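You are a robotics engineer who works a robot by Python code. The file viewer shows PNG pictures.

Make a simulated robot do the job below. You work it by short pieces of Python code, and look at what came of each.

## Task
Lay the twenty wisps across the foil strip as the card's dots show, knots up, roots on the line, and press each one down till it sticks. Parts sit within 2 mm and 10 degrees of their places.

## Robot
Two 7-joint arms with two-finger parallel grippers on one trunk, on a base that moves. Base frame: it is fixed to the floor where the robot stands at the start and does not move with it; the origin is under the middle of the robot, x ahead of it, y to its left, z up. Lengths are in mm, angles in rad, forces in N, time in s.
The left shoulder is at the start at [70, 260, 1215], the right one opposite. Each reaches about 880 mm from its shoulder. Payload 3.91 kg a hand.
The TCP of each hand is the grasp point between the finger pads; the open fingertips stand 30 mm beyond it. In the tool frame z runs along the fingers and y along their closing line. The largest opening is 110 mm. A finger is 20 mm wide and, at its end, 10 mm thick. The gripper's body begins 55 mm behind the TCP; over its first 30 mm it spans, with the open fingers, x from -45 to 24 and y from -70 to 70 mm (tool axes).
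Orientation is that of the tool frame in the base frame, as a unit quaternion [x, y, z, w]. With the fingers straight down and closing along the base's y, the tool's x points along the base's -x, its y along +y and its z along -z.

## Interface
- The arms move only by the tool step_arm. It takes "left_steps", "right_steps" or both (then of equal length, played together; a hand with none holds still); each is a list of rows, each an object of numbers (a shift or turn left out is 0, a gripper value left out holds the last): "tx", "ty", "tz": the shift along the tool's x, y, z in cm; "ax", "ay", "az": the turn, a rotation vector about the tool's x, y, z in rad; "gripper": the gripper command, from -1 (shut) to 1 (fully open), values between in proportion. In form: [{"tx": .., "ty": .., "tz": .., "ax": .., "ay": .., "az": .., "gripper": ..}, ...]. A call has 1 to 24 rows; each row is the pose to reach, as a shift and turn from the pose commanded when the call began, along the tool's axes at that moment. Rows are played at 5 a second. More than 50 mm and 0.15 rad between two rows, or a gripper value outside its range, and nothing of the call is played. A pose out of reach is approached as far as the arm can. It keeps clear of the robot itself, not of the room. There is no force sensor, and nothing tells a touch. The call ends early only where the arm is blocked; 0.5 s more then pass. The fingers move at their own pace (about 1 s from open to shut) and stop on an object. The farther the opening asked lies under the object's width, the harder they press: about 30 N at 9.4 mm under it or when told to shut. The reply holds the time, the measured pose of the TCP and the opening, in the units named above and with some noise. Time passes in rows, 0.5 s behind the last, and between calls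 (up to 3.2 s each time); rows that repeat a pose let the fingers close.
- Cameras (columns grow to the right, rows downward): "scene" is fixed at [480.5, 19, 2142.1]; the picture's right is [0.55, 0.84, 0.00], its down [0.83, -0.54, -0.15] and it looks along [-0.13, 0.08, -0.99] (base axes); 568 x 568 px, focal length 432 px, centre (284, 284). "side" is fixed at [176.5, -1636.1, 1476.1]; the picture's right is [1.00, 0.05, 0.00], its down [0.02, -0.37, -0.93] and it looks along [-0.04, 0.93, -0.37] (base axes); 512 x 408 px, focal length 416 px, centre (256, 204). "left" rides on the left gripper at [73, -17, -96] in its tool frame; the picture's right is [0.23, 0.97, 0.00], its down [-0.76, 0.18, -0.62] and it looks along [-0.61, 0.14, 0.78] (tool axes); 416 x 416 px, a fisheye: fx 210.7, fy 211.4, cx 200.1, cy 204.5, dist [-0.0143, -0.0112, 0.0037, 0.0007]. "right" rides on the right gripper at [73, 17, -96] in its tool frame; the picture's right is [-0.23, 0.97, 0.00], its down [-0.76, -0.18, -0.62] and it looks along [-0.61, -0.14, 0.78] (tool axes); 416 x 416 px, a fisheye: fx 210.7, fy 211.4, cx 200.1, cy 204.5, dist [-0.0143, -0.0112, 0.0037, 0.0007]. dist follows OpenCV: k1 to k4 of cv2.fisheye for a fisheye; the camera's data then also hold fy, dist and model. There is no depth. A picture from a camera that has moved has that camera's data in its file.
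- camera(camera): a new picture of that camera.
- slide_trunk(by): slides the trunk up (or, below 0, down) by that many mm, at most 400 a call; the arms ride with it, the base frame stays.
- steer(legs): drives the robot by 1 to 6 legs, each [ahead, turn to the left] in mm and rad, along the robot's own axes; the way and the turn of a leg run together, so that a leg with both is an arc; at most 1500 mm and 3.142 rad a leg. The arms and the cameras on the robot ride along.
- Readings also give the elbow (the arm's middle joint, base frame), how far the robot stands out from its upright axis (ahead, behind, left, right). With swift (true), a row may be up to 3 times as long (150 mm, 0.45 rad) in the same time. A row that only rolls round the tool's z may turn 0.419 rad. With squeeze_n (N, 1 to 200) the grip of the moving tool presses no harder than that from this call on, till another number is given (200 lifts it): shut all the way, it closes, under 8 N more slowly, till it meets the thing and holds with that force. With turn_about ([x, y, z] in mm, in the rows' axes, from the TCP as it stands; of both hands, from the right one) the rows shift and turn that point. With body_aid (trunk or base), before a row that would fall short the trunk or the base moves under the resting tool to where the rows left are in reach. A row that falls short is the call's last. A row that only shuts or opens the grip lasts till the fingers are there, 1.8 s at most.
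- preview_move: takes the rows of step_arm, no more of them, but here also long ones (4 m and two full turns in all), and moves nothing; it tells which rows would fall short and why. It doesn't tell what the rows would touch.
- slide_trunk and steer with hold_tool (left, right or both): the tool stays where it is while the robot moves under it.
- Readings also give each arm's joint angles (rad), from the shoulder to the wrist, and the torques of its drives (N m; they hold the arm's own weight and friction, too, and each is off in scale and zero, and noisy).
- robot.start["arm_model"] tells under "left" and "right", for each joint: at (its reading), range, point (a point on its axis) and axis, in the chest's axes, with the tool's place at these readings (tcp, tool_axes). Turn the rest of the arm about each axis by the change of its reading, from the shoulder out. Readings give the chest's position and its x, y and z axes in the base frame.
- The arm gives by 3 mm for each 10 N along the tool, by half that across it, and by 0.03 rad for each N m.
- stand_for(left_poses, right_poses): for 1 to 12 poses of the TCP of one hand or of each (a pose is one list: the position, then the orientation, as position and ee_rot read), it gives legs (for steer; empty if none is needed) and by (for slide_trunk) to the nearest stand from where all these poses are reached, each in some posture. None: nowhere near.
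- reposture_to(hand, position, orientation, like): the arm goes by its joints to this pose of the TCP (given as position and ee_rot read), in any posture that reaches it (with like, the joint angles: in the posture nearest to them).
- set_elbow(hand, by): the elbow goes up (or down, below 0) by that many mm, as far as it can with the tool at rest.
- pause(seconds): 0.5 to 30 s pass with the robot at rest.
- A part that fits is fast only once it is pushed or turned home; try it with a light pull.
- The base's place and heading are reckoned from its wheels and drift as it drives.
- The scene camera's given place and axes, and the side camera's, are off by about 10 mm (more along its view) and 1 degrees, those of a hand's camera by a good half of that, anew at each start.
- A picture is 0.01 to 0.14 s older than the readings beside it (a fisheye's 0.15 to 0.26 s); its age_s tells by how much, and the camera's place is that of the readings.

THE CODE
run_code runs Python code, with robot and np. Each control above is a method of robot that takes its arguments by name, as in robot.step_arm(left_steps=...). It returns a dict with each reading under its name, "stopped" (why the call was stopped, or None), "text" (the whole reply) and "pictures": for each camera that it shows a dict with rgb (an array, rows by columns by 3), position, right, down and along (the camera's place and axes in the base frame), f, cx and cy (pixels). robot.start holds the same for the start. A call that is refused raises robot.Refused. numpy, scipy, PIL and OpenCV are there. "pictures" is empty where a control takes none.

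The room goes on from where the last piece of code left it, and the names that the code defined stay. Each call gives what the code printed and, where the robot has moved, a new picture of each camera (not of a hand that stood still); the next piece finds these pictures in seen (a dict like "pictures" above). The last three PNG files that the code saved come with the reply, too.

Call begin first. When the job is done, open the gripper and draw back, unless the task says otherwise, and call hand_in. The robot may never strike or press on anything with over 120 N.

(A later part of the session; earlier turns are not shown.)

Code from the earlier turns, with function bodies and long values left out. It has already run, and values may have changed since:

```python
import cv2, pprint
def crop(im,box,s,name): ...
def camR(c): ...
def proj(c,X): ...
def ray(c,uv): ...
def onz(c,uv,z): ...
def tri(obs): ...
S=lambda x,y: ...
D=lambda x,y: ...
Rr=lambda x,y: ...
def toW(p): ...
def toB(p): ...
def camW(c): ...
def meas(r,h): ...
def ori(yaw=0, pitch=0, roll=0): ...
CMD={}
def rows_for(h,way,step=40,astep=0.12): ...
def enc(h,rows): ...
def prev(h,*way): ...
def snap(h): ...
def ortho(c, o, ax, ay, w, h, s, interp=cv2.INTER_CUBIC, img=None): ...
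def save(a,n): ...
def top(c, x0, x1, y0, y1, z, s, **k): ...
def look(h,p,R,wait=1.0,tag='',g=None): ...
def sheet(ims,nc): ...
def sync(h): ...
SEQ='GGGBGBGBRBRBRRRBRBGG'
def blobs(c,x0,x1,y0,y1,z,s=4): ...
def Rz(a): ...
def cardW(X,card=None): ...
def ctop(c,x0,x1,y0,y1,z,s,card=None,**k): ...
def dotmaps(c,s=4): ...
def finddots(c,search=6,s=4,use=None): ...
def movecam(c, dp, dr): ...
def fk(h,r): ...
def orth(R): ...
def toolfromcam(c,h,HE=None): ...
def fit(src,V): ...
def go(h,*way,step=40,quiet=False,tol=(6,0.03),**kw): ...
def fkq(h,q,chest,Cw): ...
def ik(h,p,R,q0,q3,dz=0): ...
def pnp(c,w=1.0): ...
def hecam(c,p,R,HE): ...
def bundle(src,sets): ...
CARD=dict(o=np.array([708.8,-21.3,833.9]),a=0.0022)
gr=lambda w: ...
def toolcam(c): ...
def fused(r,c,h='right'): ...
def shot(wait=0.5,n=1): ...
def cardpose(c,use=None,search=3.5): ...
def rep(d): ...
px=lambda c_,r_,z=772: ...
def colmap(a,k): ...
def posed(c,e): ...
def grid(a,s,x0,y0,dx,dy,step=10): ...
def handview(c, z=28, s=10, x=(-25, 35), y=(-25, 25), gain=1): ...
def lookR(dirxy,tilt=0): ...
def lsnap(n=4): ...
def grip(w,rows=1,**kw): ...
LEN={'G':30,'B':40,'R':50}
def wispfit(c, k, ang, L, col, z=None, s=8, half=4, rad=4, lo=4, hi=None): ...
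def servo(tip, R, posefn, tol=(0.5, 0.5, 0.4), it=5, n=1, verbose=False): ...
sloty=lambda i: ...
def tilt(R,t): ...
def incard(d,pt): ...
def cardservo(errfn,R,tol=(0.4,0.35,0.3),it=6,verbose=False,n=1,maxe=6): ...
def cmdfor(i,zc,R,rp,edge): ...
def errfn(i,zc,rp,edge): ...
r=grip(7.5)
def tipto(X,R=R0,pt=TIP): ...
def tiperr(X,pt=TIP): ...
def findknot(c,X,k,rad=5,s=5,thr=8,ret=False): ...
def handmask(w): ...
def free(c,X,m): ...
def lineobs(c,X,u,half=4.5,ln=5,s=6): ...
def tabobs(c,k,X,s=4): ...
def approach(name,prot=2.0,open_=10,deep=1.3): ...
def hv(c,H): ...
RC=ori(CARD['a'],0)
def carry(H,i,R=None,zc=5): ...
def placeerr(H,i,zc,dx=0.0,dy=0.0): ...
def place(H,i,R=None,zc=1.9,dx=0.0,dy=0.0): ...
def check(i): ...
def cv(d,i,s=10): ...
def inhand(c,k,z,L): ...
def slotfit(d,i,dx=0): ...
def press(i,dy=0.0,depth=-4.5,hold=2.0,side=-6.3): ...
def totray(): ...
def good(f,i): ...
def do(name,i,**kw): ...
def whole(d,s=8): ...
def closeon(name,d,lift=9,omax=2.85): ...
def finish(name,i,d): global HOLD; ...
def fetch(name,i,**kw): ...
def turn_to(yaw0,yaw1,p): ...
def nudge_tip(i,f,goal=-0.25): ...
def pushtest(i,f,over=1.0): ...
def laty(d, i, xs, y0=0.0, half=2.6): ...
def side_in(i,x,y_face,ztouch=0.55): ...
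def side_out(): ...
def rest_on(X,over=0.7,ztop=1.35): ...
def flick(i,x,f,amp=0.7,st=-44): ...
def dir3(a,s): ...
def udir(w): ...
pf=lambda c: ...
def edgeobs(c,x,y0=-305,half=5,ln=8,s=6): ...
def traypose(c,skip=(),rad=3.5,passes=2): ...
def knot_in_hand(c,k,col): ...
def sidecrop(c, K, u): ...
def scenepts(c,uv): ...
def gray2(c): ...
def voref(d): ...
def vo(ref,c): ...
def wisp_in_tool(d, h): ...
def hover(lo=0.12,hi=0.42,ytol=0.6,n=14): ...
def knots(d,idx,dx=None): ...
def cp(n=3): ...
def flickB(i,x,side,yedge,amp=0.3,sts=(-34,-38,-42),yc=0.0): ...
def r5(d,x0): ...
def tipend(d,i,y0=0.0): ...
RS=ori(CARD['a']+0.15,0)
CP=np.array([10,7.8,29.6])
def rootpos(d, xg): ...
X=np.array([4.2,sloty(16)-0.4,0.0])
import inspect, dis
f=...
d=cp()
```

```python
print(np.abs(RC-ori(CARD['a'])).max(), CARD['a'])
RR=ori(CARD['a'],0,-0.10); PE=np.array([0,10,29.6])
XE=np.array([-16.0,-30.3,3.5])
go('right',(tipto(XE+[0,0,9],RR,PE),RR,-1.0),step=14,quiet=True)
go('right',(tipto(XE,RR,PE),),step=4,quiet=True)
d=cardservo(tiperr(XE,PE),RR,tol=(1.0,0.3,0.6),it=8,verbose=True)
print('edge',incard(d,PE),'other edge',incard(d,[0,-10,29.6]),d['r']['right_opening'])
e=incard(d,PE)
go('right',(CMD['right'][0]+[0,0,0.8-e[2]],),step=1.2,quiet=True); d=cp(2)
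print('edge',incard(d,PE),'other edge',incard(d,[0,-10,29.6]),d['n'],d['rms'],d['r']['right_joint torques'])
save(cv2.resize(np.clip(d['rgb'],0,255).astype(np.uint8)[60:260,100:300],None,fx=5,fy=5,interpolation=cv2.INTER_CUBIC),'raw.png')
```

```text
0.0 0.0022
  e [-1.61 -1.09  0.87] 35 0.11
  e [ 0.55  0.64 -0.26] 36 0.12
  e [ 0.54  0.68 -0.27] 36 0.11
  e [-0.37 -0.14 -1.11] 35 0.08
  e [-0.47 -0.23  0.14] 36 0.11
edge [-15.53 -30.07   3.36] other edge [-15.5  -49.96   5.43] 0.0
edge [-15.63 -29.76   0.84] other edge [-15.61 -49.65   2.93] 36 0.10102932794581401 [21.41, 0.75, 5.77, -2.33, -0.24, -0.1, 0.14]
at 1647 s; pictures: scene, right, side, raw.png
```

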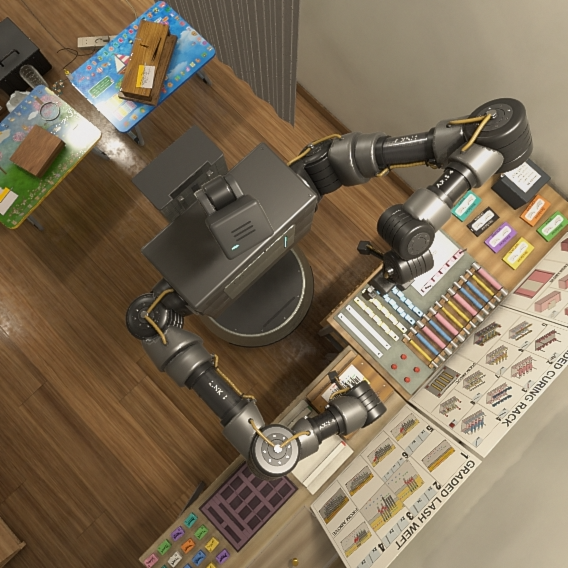

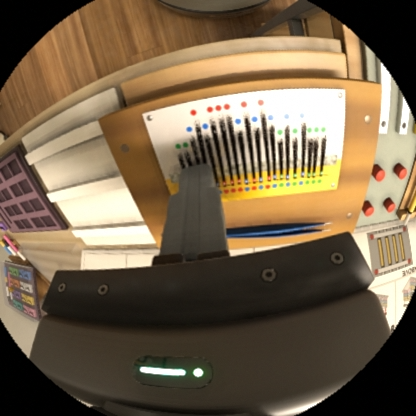

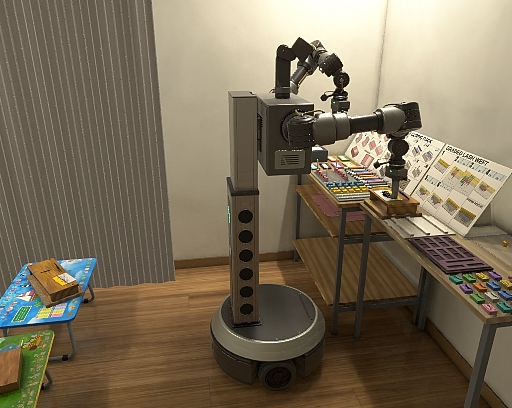

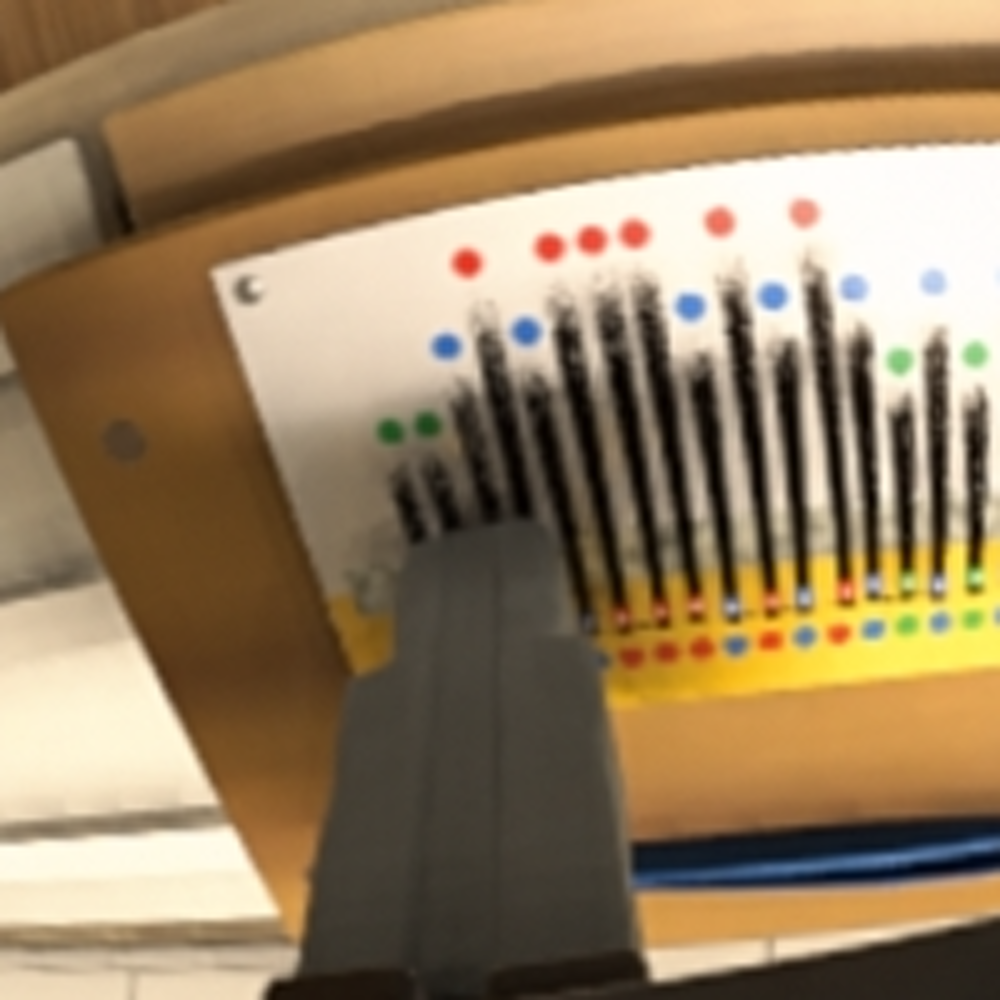

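```python
for it in range(5):
    e=incard(d,PE)
    if -30.85<e[1]<-30.0 and e[2]<1.3: break
    go('right',(CMD['right'][0]+[0,0,1.6],),quiet=True)
    go('right',(CMD['right'][0]+[0,(-30.35-e[1])*0.9,0],),quiet=True)
    d=cp(2); e2=incard(d,PE)
    go('right',(CMD['right'][0]+[0,(-30.35-e2[1])*0.5,0.8-e2[2]],),step=0.9,quiet=True); d=cp(2)
    print('up',e2,'down',incard(d,PE))
e=incard(d,PE)
assert -30.85<e[1]<-30.0
b=CMD['right'][0].copy()
for dz in (-1.2,-2.4,-3.6,-5.0):
    go('right',(b+[0,0,dz],),step=0.7,quiet=True,tol=(8,0.04)); d=cp(2)
    print(dz,'edge',incard(d,PE),'other',incard(d,[0,-10,29.6])[2],d['r']['right_joint torques'][:4])
    if incard(d,PE)[1]>-29.7 and dz>-2: break
robot.pause(seconds=2.5)
go('right',(b+[0,0,2.0],),step=1.5,quiet=True); go('right',(b+[0,0,12],),step=5,quiet=True)
f,d=check(16)
for i in range(13,20): print(i,SEQ[i],slotfit(d,i))
save(whole(d,8),'whole.png')
```

```text
up [-16.82 -30.94   2.52] down [-17.28 -30.14   0.53]
-1.2 edge [-17.31 -29.77   0.6 ] other 2.6763286522678977 [20.15, -0.5, 6.38, -0.97]
-2.4 edge [-17.3  -29.72   0.59] other 2.6497895852178313 [19.32, 1.87, 5.09, -2.05]
-3.6 edge [-17.26 -29.54   0.5 ] other 2.5549515811051147 [17.94, -0.94, 5.53, -1.94]
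-5.0 edge [-17.26 -29.51   0.43] other 2.516362467802082 [17.53, 1.11, 4.7, -2.18]
13 R [-0.53  0.22  0.02]
14 R [-0.06 -0.18  0.12]
15 B [-0.1  -0.12  0.45]
16 R [-0.43 -1.5  -3.23]
17 B [-0.85  0.41  0.07]
18 G [-0.56 -0.18  0.92]
19 G [ 0.65 -0.34 -0.31]
at 1664 s; pictures: scene, right, side, whole.png
```

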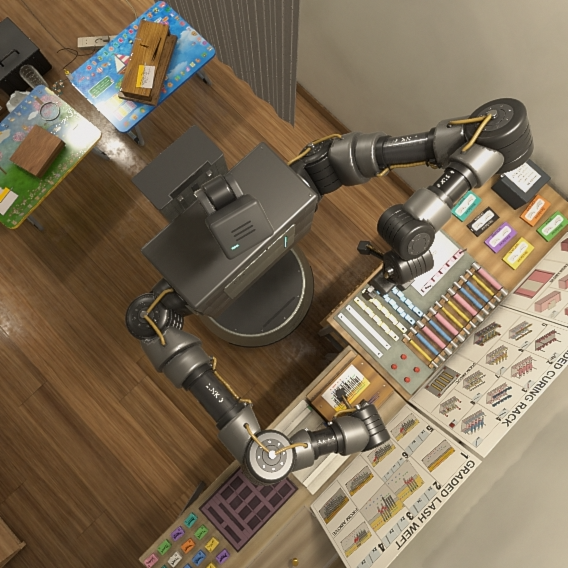

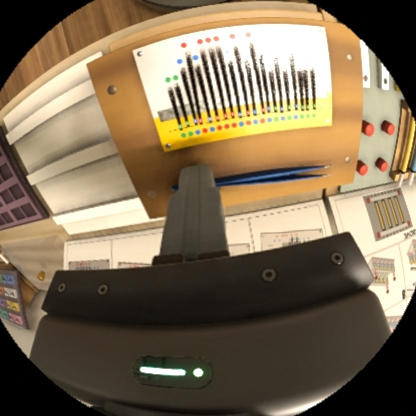

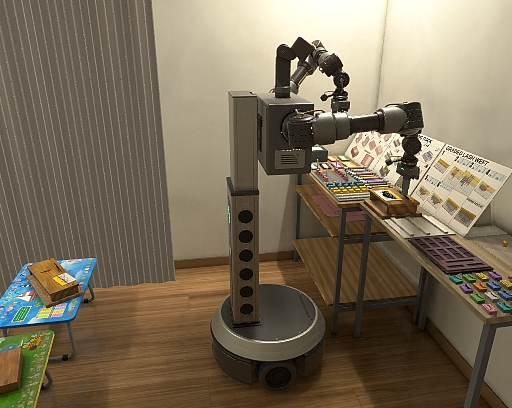

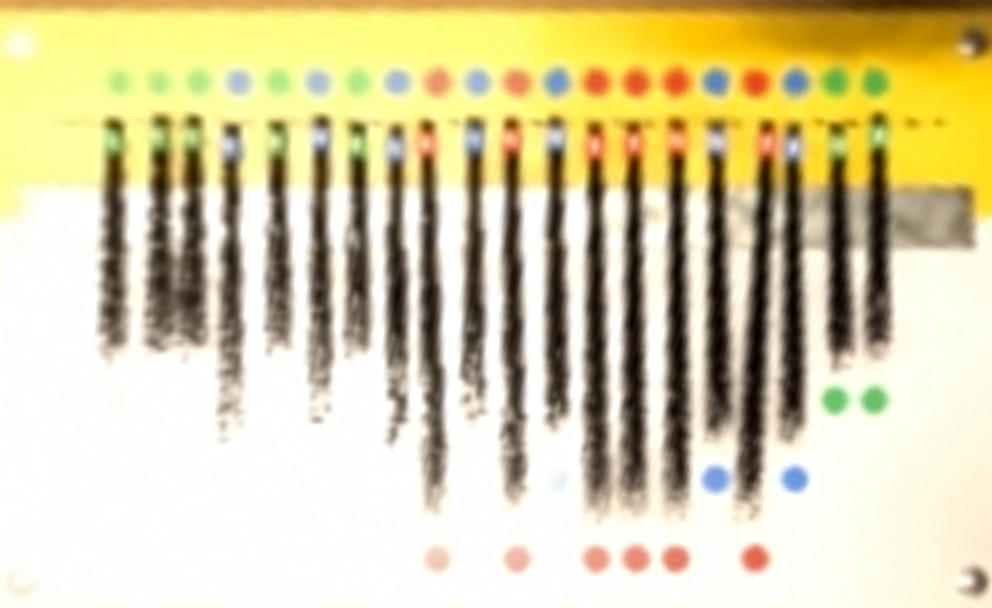

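```python
XE=np.array([-2.0,-31.9,3.2])
go('right',(tipto(XE+[0,0,9],RR,PE),RR,-1.0),step=14,quiet=True)
go('right',(tipto(XE,RR,PE),),step=4,quiet=True)
d=cardservo(tiperr(XE,PE),RR,tol=(1.0,0.4,0.6),it=8)
m16=lambda d: np.r_[laty(d,16,[-18],-0.8,2.2),laty(d,16,[-30],-0.2,2.3),laty(d,16,[-48],0.4,2.4)]
print('above',incard(d,PE),m16(d))
for it in range(6):
    e=incard(d,PE)
    if e[2]<1.05: break
    go('right',(CMD['right'][0]+[0,0,-max(0.3,0.6*(e[2]-0.9))],),quiet=True); d=cp(2)
    print('down',incard(d,PE),m16(d))
for it in range(6):
    e=incard(d,PE)
    if e[1]>-30.6: break
    go('right',(CMD['right'][0]+[0,0.35,0],),quiet=True); d=cp(2)
    print('drag',incard(d,PE),m16(d))
save(ctop(d,-60,0,sloty(16)-14,sloty(16)+14,0.8,14),'near.png')
```

```text
above [ -1.56 -32.     3.69] [-0.92 -0.31  0.63]
down [ -2.16 -32.6    1.4 ] [-0.88 -0.35  0.53]
down [ -1.12 -31.98   1.34] [-0.88 -0.38  0.67]
down [ -1.25 -31.92   1.33] [-0.94 -0.43  0.52]
down [ -1.24 -31.92   1.36] [-0.9  -0.36  0.65]
down [ -1.24 -31.93   1.36] [-0.88 -0.4   0.49]
down [ -1.8  -32.41   1.32] [-0.89 -0.32  0.64]
drag [ -1.81 -32.52   1.27] [-0.88 -0.36  0.66]
drag [ -1.97 -32.35   1.02] [-0.86 -0.53  0.17]
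drag [ -2.26 -31.76   1.02] [-0.94 -0.48  0.29]
drag [ -2.38 -31.64   1.15] [-0.91 -0.47  0.35]
drag [ -1.87 -29.96   0.77] [-0.89 -0.36  0.57]
at 1681 s; pictures: scene, right, side, near.png
```

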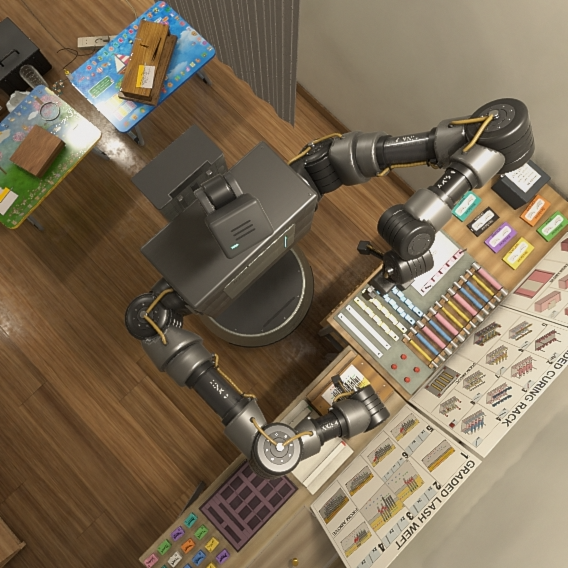

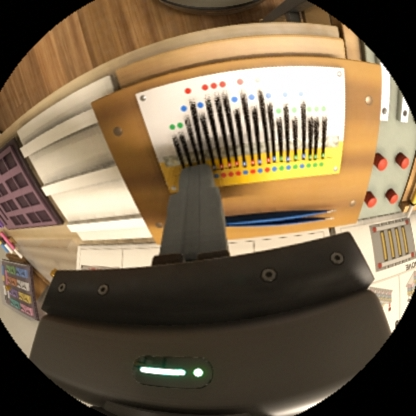

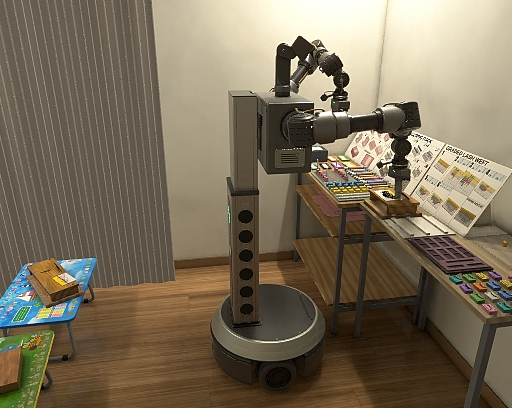

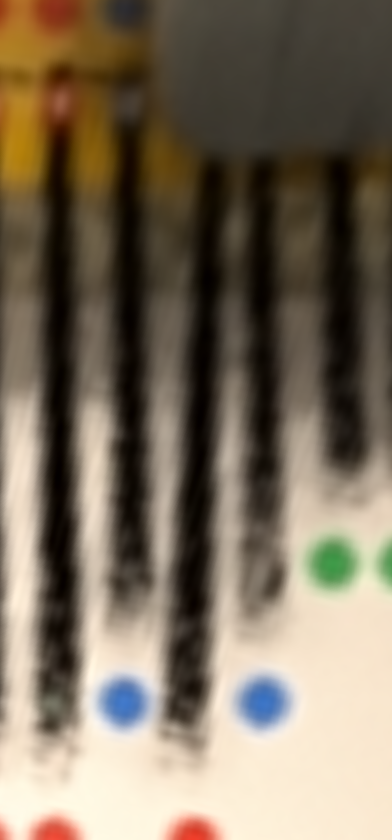

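```python
go('right',(CMD['right'][0]+[0,0,2.5],),step=2.5,quiet=True); go('right',(CMD['right'][0]+[0,0,9],),step=5,quiet=True)
ims=[]
for X in ([28,-44.5,14],[22,-20,14],[16,-32,7],[12,-48,6]):
    go('right',(tipto(X,RC),RC),step=14,quiet=True); d=cp(4)
    print(X,d['n'],'%.2f'%d['rms'],[np.round(slotfit(d,i),2).tolist() for i in (15,16,17)],knots(d,[15,16,17]))
    ims.append(ctop(d,-22,4,sloty(16)-10,sloty(16)+10,1.0,14))
save(sheet(ims,4),'near.png')
```

```text
[28, -44.5, 14] 29 0.09 [[-0.1, -0.16, 0.26], [-0.5, -1.48, -3.14], [-0.8, 0.4, 0.06]] [[-0.1, -0.05], [-0.5, -1.62], [-0.8, 0.42]]
[22, -20, 14] 31 0.09 [[-0.07, -0.06, 0.67], [-0.41, -1.49, -3.2], [-0.74, 0.54, 0.55]] [[-0.07, -0.14], [-0.4, -1.69], [-0.75, 0.55]]
[16, -32, 7] 29 0.13 [[-0.04, -0.15, 0.34], [-0.32, -1.44, -3.11], [-0.74, 0.4, 0.21]] [[-0.04, -0.07], [-0.32, -1.48], [-0.74, 0.37]]
[12, -48, 6] 29 0.14 [[0.04, -0.17, 0.17], [-0.39, -1.53, -3.24], [-0.77, 0.41, -0.0]] [[0.04, 0.01], [-0.39, -1.87], [-0.77, 0.52]]
at 1688 s; pictures: scene, right, side, near.png
```

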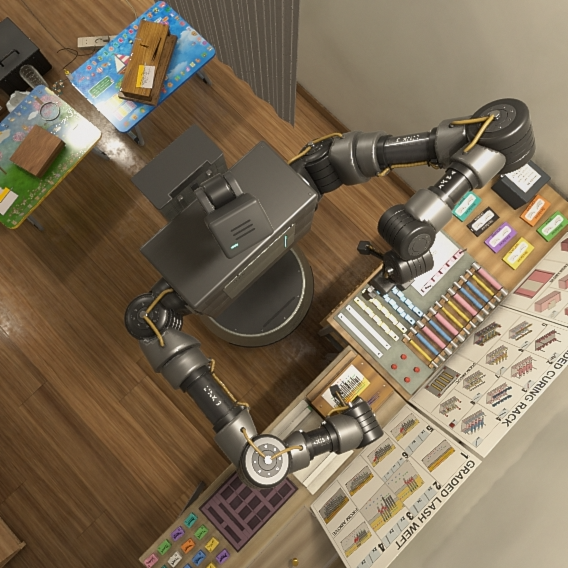

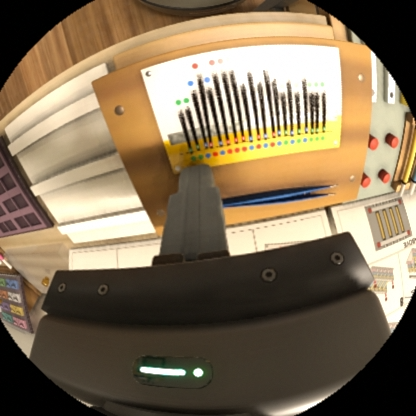

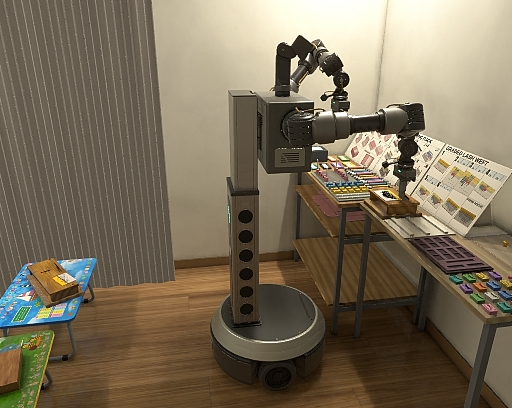

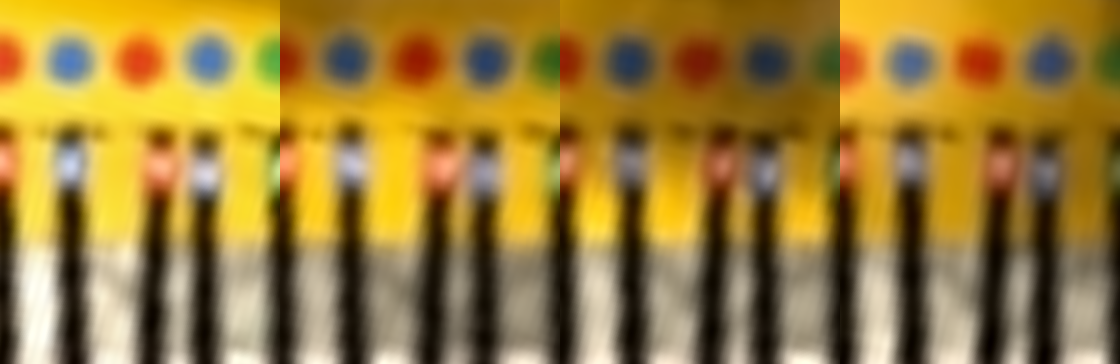

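```python
TEST={}
def dragtest(i,want=1.0,xc=-10.0,verbose=False):
    f0,d=check(i); sg=1 if f0[0]<0 else -1
    XE=np.array([xc,sloty(i)+f0[1]+np.radians(f0[2])*(-5)+0.9,3.3])
    go('right',(tipto(XE+[0,0,7],RR,PE),RR,-1.0),step=14,quiet=True)
    go('right',(tipto(XE,RR,PE),),step=4,quiet=True)
    d=cardservo(tiperr(XE,PE),RR,tol=(1.2,0.5,0.7),it=8)
    e=incard(d,PE); zc=e[2]; log=[]
    for it in range(8):
        if e[2]<1.25 or (e[2]<1.5 and zc<e[2]-0.55): break
        dz=max(0.3,0.7*(e[2]-1.0)); zc-=dz
        go('right',(CMD['right'][0]+[0,0,-dz],),quiet=True); d=cp(1); e=incard(d,PE)
    log.append(e-[0,sloty(i)+f0[1],0]); acc=0
    for it in range(10):
        if acc>=want: break
        dz=-0.25 if e[2]>1.3 else (0.2 if e[2]<0.8 else 0); zc+=dz
        go('right',(CMD['right'][0]+[sg*0.4,np.clip(0.4*(XE[1]-e[1]),-0.25,0.25),dz],),quiet=True); d=cp(1); e1=incard(d,PE)
        if max(e[2],e1[2])<1.42: acc+=sg*(e1[0]-e[0])
        e=e1; log.append(e-[0,sloty(i)+f0[1],0])
    go('right',(CMD['right'][0]+[0,0,3.5],),step=3.5,quiet=True); go('right',(CMD['right'][0]+[0,0,7],),step=7,quiet=True)
    f1,d=check(i); log=np.array(log)
    print(i,SEQ[i],'finger slid %.2f'%(sg*acc),'z',np.round(log[:,2],2),'y',np.round([log[:,1].min(),log[:,1].max()],1),'zc %.1f'%zc,'| before',np.round(f0,2),'moved',np.round(f1-f0,2))
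    TEST[i]=(sg*acc,f0,f1,log); return f1,d
for i in (15,17,18,19):
    f,d=dragtest(i)
    if np.abs(TEST[i][2]-TEST[i][1])[:2].max()>0.35: break
save(whole(d,8),'whole.png')
```

```text
15 B finger slid 1.56 z [1.11 1.09 1.11 0.89 0.84 0.85] y [0.8 1.5] zc 0.5 | before [-0.06 -0.14  0.35] moved [ 0.05 -0.01 -0.09]
17 B finger slid 2.10 z [0.94 1.2  1.23 1.21] y [0.3 1.6] zc 1.0 | before [-0.76  0.44  0.13] moved [ 0.01 -0.01 -0.05]
18 G finger slid 1.45 z [1.23 1.24 1.21 1.19 1.24] y [0.6 1.4] zc 0.1 | before [-0.49 -0.25  0.67] moved [-0.08  0.03  0.16]
19 G finger slid -1.17 z [0.97 1.12 1.17] y [0.9 1. ] zc 0.3 | before [ 0.64 -0.32 -0.25] moved [0.03 0.01 0.25]
at 1741 s; pictures: scene, right, side, whole.png
```

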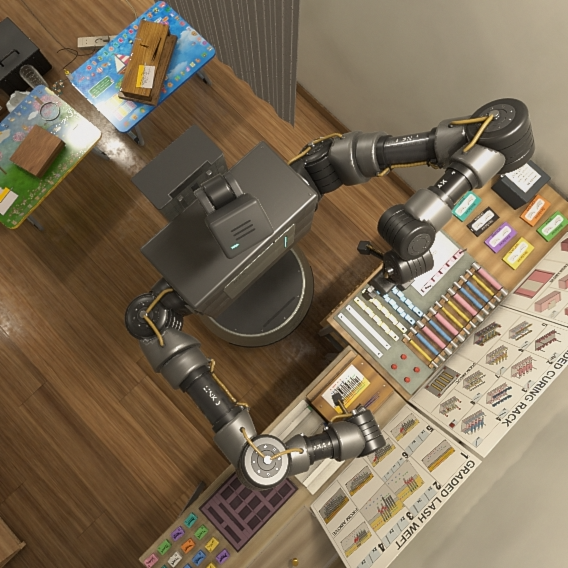

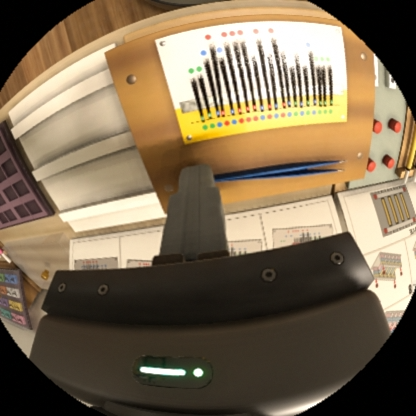

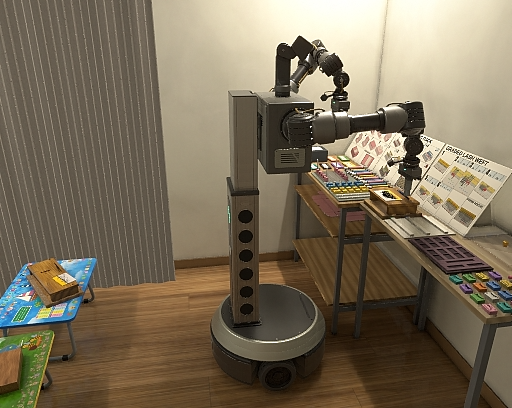

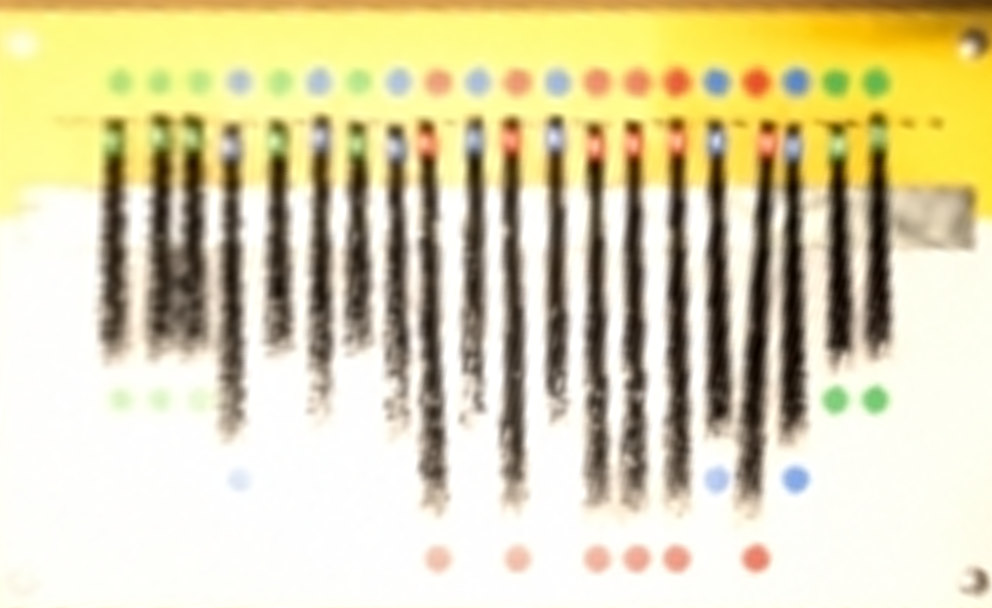

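```python
for i in range(14,6,-1):
    f,d=dragtest(i)
    if np.abs(TEST[i][2]-TEST[i][1])[:2].max()>0.35: break
save(whole(d,8),'whole.png')
```

```text
14 R finger slid -1.63 z [1.32 1.31 1.31 1.34 1.24 1.26] y [0.9 1.5] zc -0.3 | before [ 0.11 -0.18  0.02] moved [-0.12  0.01  0.  ]
13 R finger slid 1.10 z [1.26 1.12] y [0.6 0.7] zc 0.7 | before [-0.35  0.23 -0.13] moved [-0.1  -0.01 -0.02]
12 R finger slid 1.00 z [1.01 1.02 0.9  0.87 0.91 0.9  0.84 0.83] y [0.6 1.2] zc 0.9 | before [-0.81  0.08  0.21] moved [ 0.07  0.   -0.01]
11 B finger slid -1.30 z [1.24 1.25 1.19] y [0.1 0.3] zc 0.9 | before [0.39 0.05 0.23] moved [ 0.02 -0.04 -0.11]
10 R finger slid -1.32 z [1.22 1.26 1.21 2.08 1.2  1.18] y [0.7 1.9] zc -0.2 | before [0.   0.54 0.31] moved [0.05 0.03 0.08]
9 B finger slid -1.27 z [0.99 0.91 1.1 ] y [0.6 1. ] zc 1.0 | before [ 0.13  0.13 -0.47] moved [ 0.11 -0.01 -0.04]
8 R finger slid 1.17 z [1.3  1.32 0.85 1.03 0.88 1.15] y [0.2 2.1] zc 0.2 | before [-0.44  1.09  1.06] moved [0.08 0.04 0.04]
7 B finger slid 1.06 z [1.07 1.05 0.94 0.92 0.94 0.9 ] y [-0.3  0.6] zc 0.8 | before [-0.85 -0.06  0.01] moved [-0.03  0.02  0.09]
at 1866 s; pictures: scene, right, side, whole.png
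```

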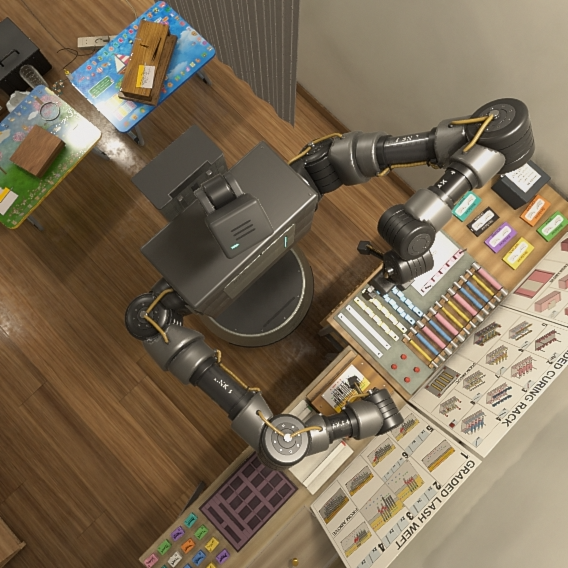

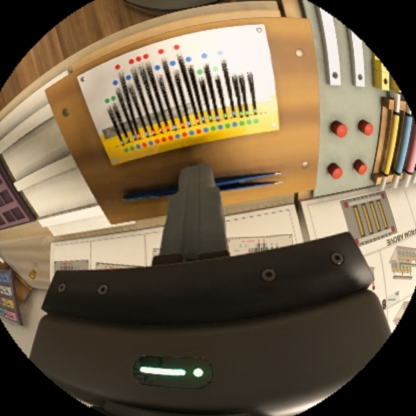

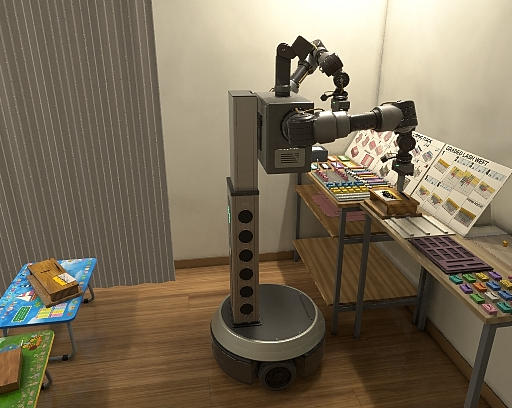

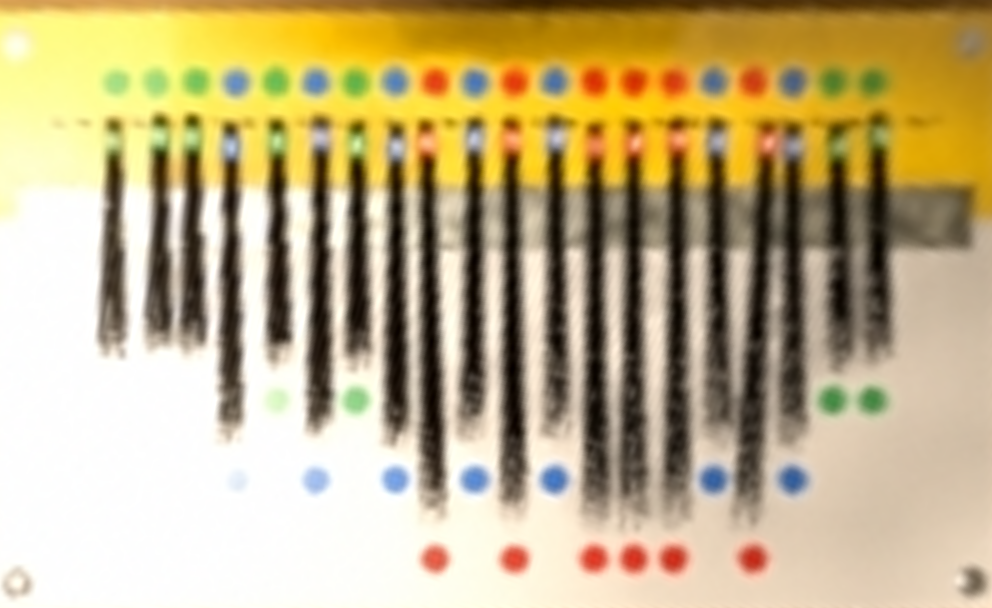

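```python
for i in range(6,-1,-1):
    f,d=dragtest(i)
    if np.abs(TEST[i][2]-TEST[i][1])[:2].max()>0.35: break
save(whole(d,8),'whole.png')
```

```text
6 G finger slid 1.07 z [1.49 1.17 1.16 1.16 1.19 0.91 1.13] y [0.9 1. ] zc -0.5 | before [-0.37 -0.25  0.01] moved [-0.06  0.04  0.08]
5 B finger slid -1.05 z [1.33 1.34 1.35 1.03 0.98 0.88 0.88 0.97] y [-0.2  1.3] zc -0.6 | before [ 0.4  -0.62 -0.27] moved [-0.01 -0.01  0.02]
4 G finger slid 1.48 z [1.36 1.37 1.   1.27 1.2  0.98] y [0.5 1. ] zc 0.1 | before [-0.2  -0.24  0.19] moved [0.03 0.08 0.15]
3 B finger slid 1.06 z [1.38 1.42 1.17] y [0.  0.9] zc 0.1 | before [-0.68  0.57 -0.35] moved [ 0.03 -0.01  0.03]
2 G finger slid -1.21 z [1.04 1.29 1.25 1.24 1.3 ] y [0.9 1.8] zc 0.6 | before [ 0.46  0.39 -0.01] moved [ 0.   -0.   -0.25]
1 G finger slid -1.24 z [1.48 1.08 1.05 1.28 1.08 1.08 1.14] y [0.8 1.5] zc 0.2 | before [ 0.49 -0.52 -0.11] moved [ 0.06 -0.04 -0.31]
0 G finger slid 0.60 z [1.04 1.01 1.45 1.57 1.56 1.03 1.12 1.02 0.98 1.32 1.46] y [0.5 2. ] zc -0.4 | before [-0.04  0.24 -0.4 ] moved [-0.04  0.01  0.1 ]
at 1988 s; pictures: scene, right, side, whole.png
```

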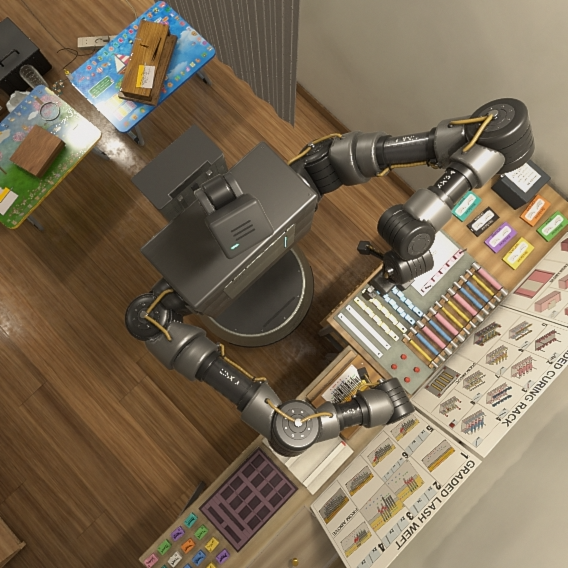

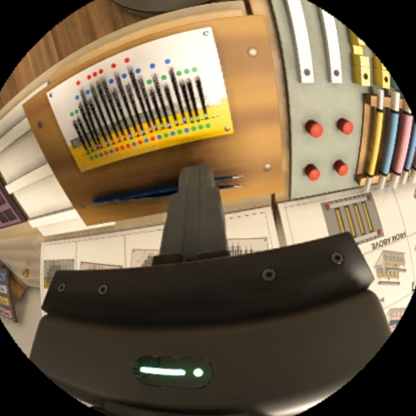

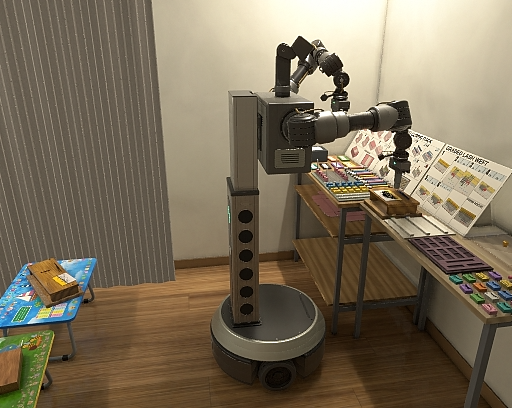

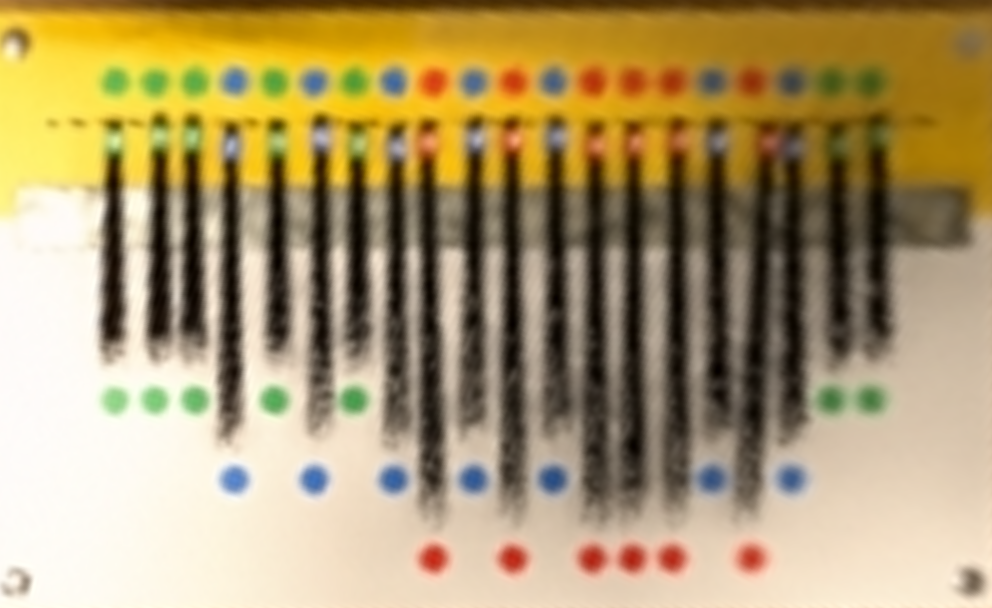

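```python
for i in (0,3,16):
    f,d=dragtest(i,want=1.3)
allf={}
for grp in (range(15,20),range(10,15),range(5,10),range(0,5)):
    _,d=check(list(grp)[2])
    for i in grp: allf[i]=slotfit(d,i)
for i in range(20):
    f=allf[i]; a=np.radians(f[2])
    print(i,SEQ[i],np.round(f,2),'off at root %.2f, on foil %.2f, at middle %.2f'%tuple(np.hypot(f[0],f[1]+a*s) for s in (2.75,-9.45,2.75-LEN[SEQ[i]]/2)))
_,d=check(9); save(whole(d,8),'whole.png')
```

```text
0 G finger slid 1.43 z [1.09 1.38] y [0.4 0.5] zc 1.2 | before [-0.05  0.25 -0.35] moved [-0.01  0.04  0.25]
3 B finger slid 1.51 z [1.12 1.06 1.07 0.98 0.96 0.91 0.91 0.99] y [1.  1.6] zc 0.3 | before [-0.71  0.56 -0.26] moved [ 0.11  0.02 -0.02]
16 R finger slid 1.40 z [1.09 1.26 1.06 1.1  1.   0.99 0.98 0.99 0.98 1.  ] y [0.9 1.8] zc 1.3 | before [-0.37 -1.42 -3.05] moved [ 0.05 -0.08 -0.13]
0 G [-0.14  0.27 -0.13] off at root 0.30, on foil 0.32, at middle 0.33
1 G [ 0.51 -0.57 -0.3 ] off at root 0.78, on foil 0.73, at middle 0.72
2 G [0.47 0.4  0.08] off at root 0.61, on foil 0.60, at middle 0.60
3 B [-0.69  0.56 -0.32] off at root 0.88, on foil 0.92, at middle 0.95
4 G [-0.14 -0.19  0.26] off at root 0.23, on foil 0.27, at middle 0.28
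5 B [ 0.39 -0.62 -0.24] off at root 0.74, on foil 0.70, at middle 0.67
6 G [-0.43 -0.21  0.14] off at root 0.48, on foil 0.49, at middle 0.49
7 B [-0.86 -0.03  0.14] off at root 0.86, on foil 0.86, at middle 0.86
8 R [-0.43  1.14  1.16] off at root 1.27, on foil 1.05, at middle 0.82
9 B [ 0.22  0.14 -0.52] off at root 0.25, on foil 0.31, at middle 0.37
10 R [0.06 0.54 0.45] off at root 0.57, on foil 0.47, at middle 0.38
11 B [0.36 0.01 0.07] off at root 0.36, on foil 0.36, at middle 0.36
12 R [-0.76  0.11  0.31] off at root 0.77, on foil 0.76, at middle 0.76
13 R [-0.36  0.27 -0.02] off at root 0.45, on foil 0.45, at middle 0.45
14 R [-0.02 -0.14  0.11] off at root 0.14, on foil 0.16, at middle 0.18
15 B [-0.08 -0.13  0.36] off at root 0.14, on foil 0.21, at middle 0.25
16 R [-0.41 -1.5  -3.21] off at root 1.70, on foil 1.05, at middle 0.48
17 B [-0.76  0.44  0.12] off at root 0.88, on foil 0.87, at middle 0.86
18 G [-0.57 -0.18  0.91] off at root 0.58, on foil 0.66, at middle 0.68
19 G [ 0.62 -0.29 -0.05] off at root 0.69, on foil 0.68, at middle 0.68
at 2047 s; pictures: scene, right, side, whole.png
```

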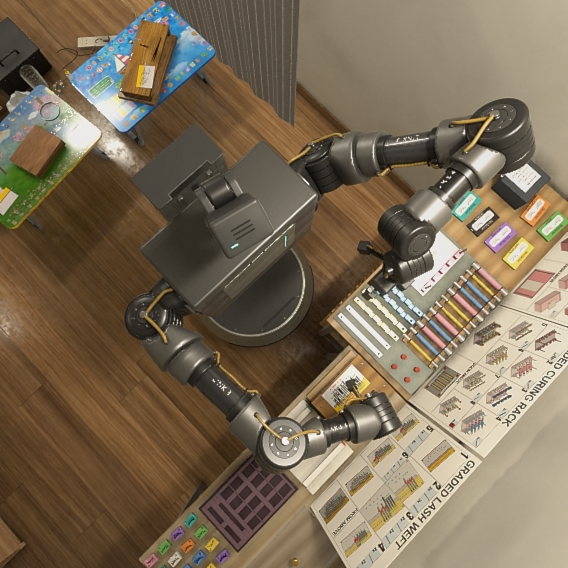

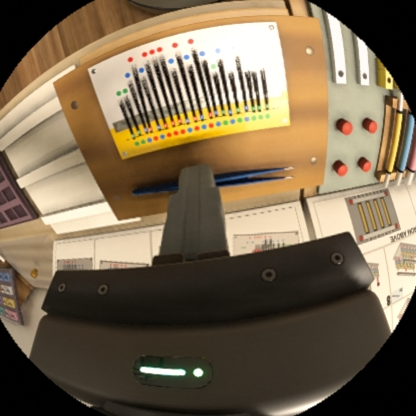

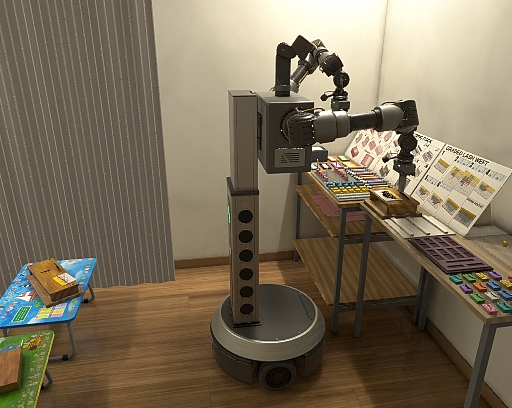

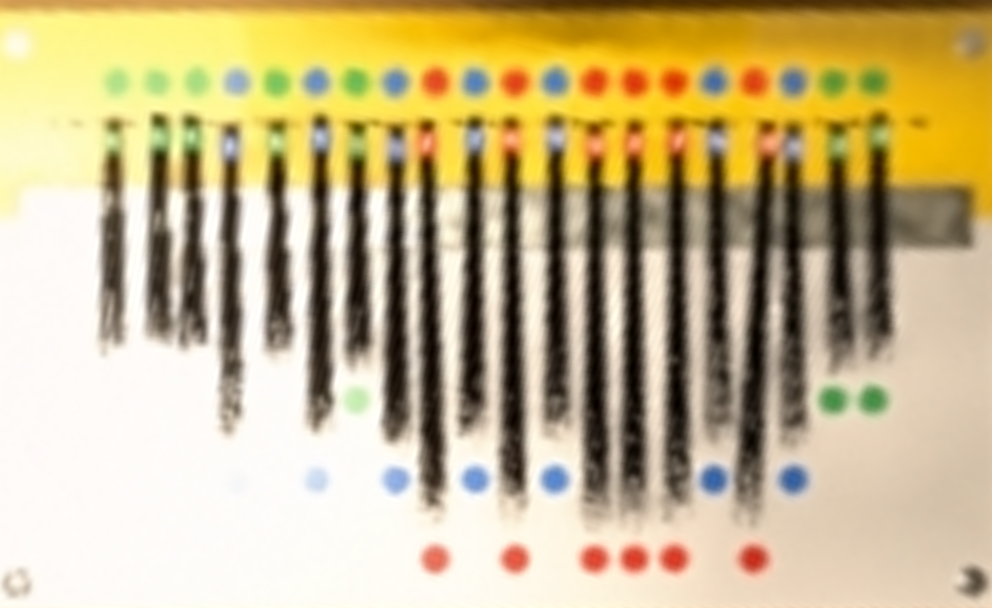

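```python
p=CMD['right'][0].copy(); print(p)
go('right',(p+[-20,0,60],),step=20,quiet=True)
go('right',(p+[-50,0,130],None,1.0),step=25,quiet=True)
c=shot(1.0,2); save(cv2.resize(np.clip(c['rgb'],0,255).astype(np.uint8),None,fx=2,fy=2,interpolation=cv2.INTER_CUBIC),'raw.png')
r=go('right',(np.array([540,-200,1117.]),None,1.0),step=30)
robot.pause(seconds=2)
s1=robot.camera(camera='scene')['pictures']['scene']['rgb']; s0=robot.start['pictures']['scene']['rgb']
cr=lambda a: cv2.resize(np.asarray(a,np.uint8)[150:568,130:568],None,fx=2,fy=2,interpolation=cv2.INTER_CUBIC)
save(np.hstack([cr(s0),cr(s1)]),'cmp.png'); print(r['left_opening'],r['right_opening'])
```

```text
[736.82 -30.74 877.5 ]
Traceback (most recent call last):
  File "code116", line 5, in <module>
    r=go('right',(np.array([540,-200,1117.]),None,1.0),step=30)
  File "code14", line 10, in go
    if 'every row is in reach' not in t: raise RuntimeError('preview: '+t)
                                         ^^^^^^^^^^^^^^^^^^^^^^^^^^^^^^^^^
RuntimeError: preview: right hand would fall short: row 2, 3, 4, 5, 6, 7, 8, 9 (row 2: joint 5, 7 at its end (1 is at the shoulder); short by 28.0 mm and 0.0 rad; the last pose is in reach with the trunk moved by 50.0 mm; with body_aid the robot looks for a place from which the rows are in reach)
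at 2051 s; pictures: scene, right, side, raw.png
```

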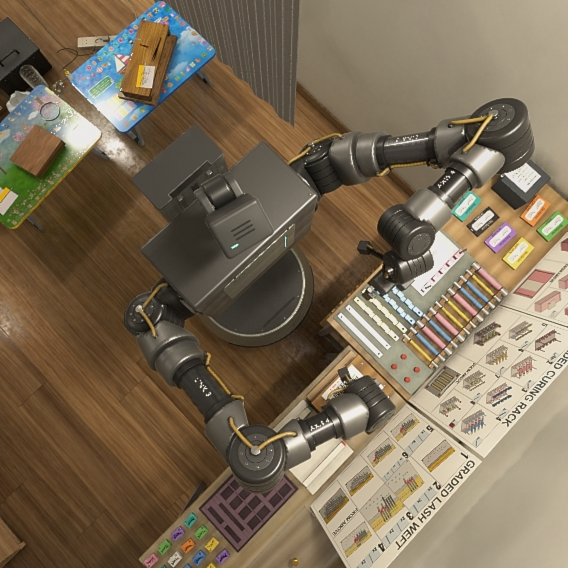

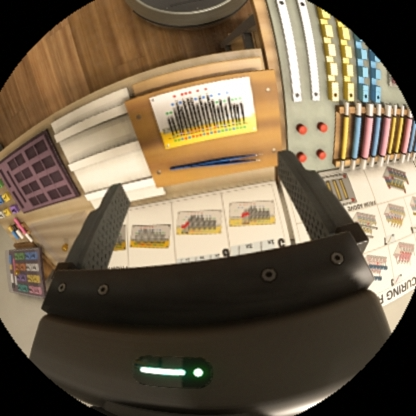

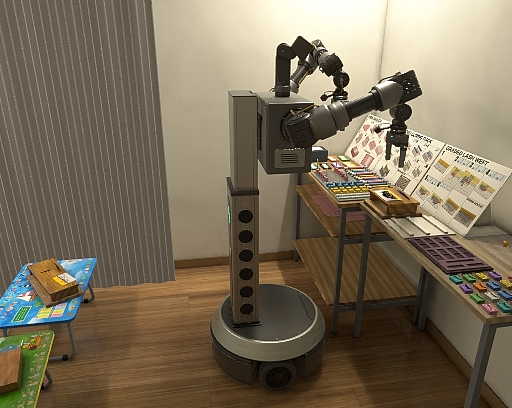

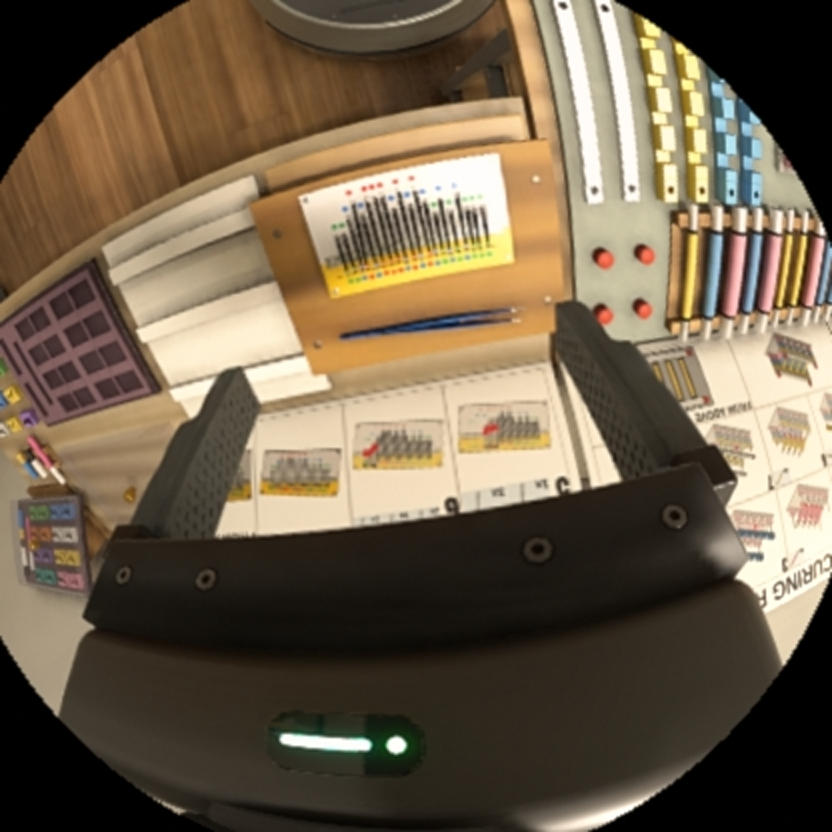

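```python
p=CMD['right'][0].copy()
for tgt in ([-60,-230,0],[-20,-200,0],[0,-180,-20],[0,-120,-20]):
    try:
        go('right',(p+np.array(tgt,float),None,1.0),step=25); print('moved',tgt); break
    except RuntimeError as e:
        print(tgt,str(e)[:150])
        if not str(e).startswith('preview'): break
r=robot.slide_trunk(by=80); print(r['stopped'],r['left_opening'],r['right_opening'])
robot.pause(seconds=2)
s1=robot.camera(camera='scene')['pictures']['scene']['rgb']; s0=robot.start['pictures']['scene']['rgb']
cr=lambda a: cv2.resize(np.asarray(a,np.uint8)[150:568,130:568],None,fx=2,fy=2,interpolation=cv2.INTER_CUBIC)
save(np.hstack([cr(s0),cr(s1)]),'cmp.png')
```

```text
right at [ 626.54 -259.07 1009.5 ] err [-0.28  1.67  2.  ] rot [ 0.22  1.99 -0.27] open 109.6 t 2053.1
moved [-60, -230, 0]
None 110.1 109.6
at 2057 s; pictures: scene, right, left, side, cmp.png
```

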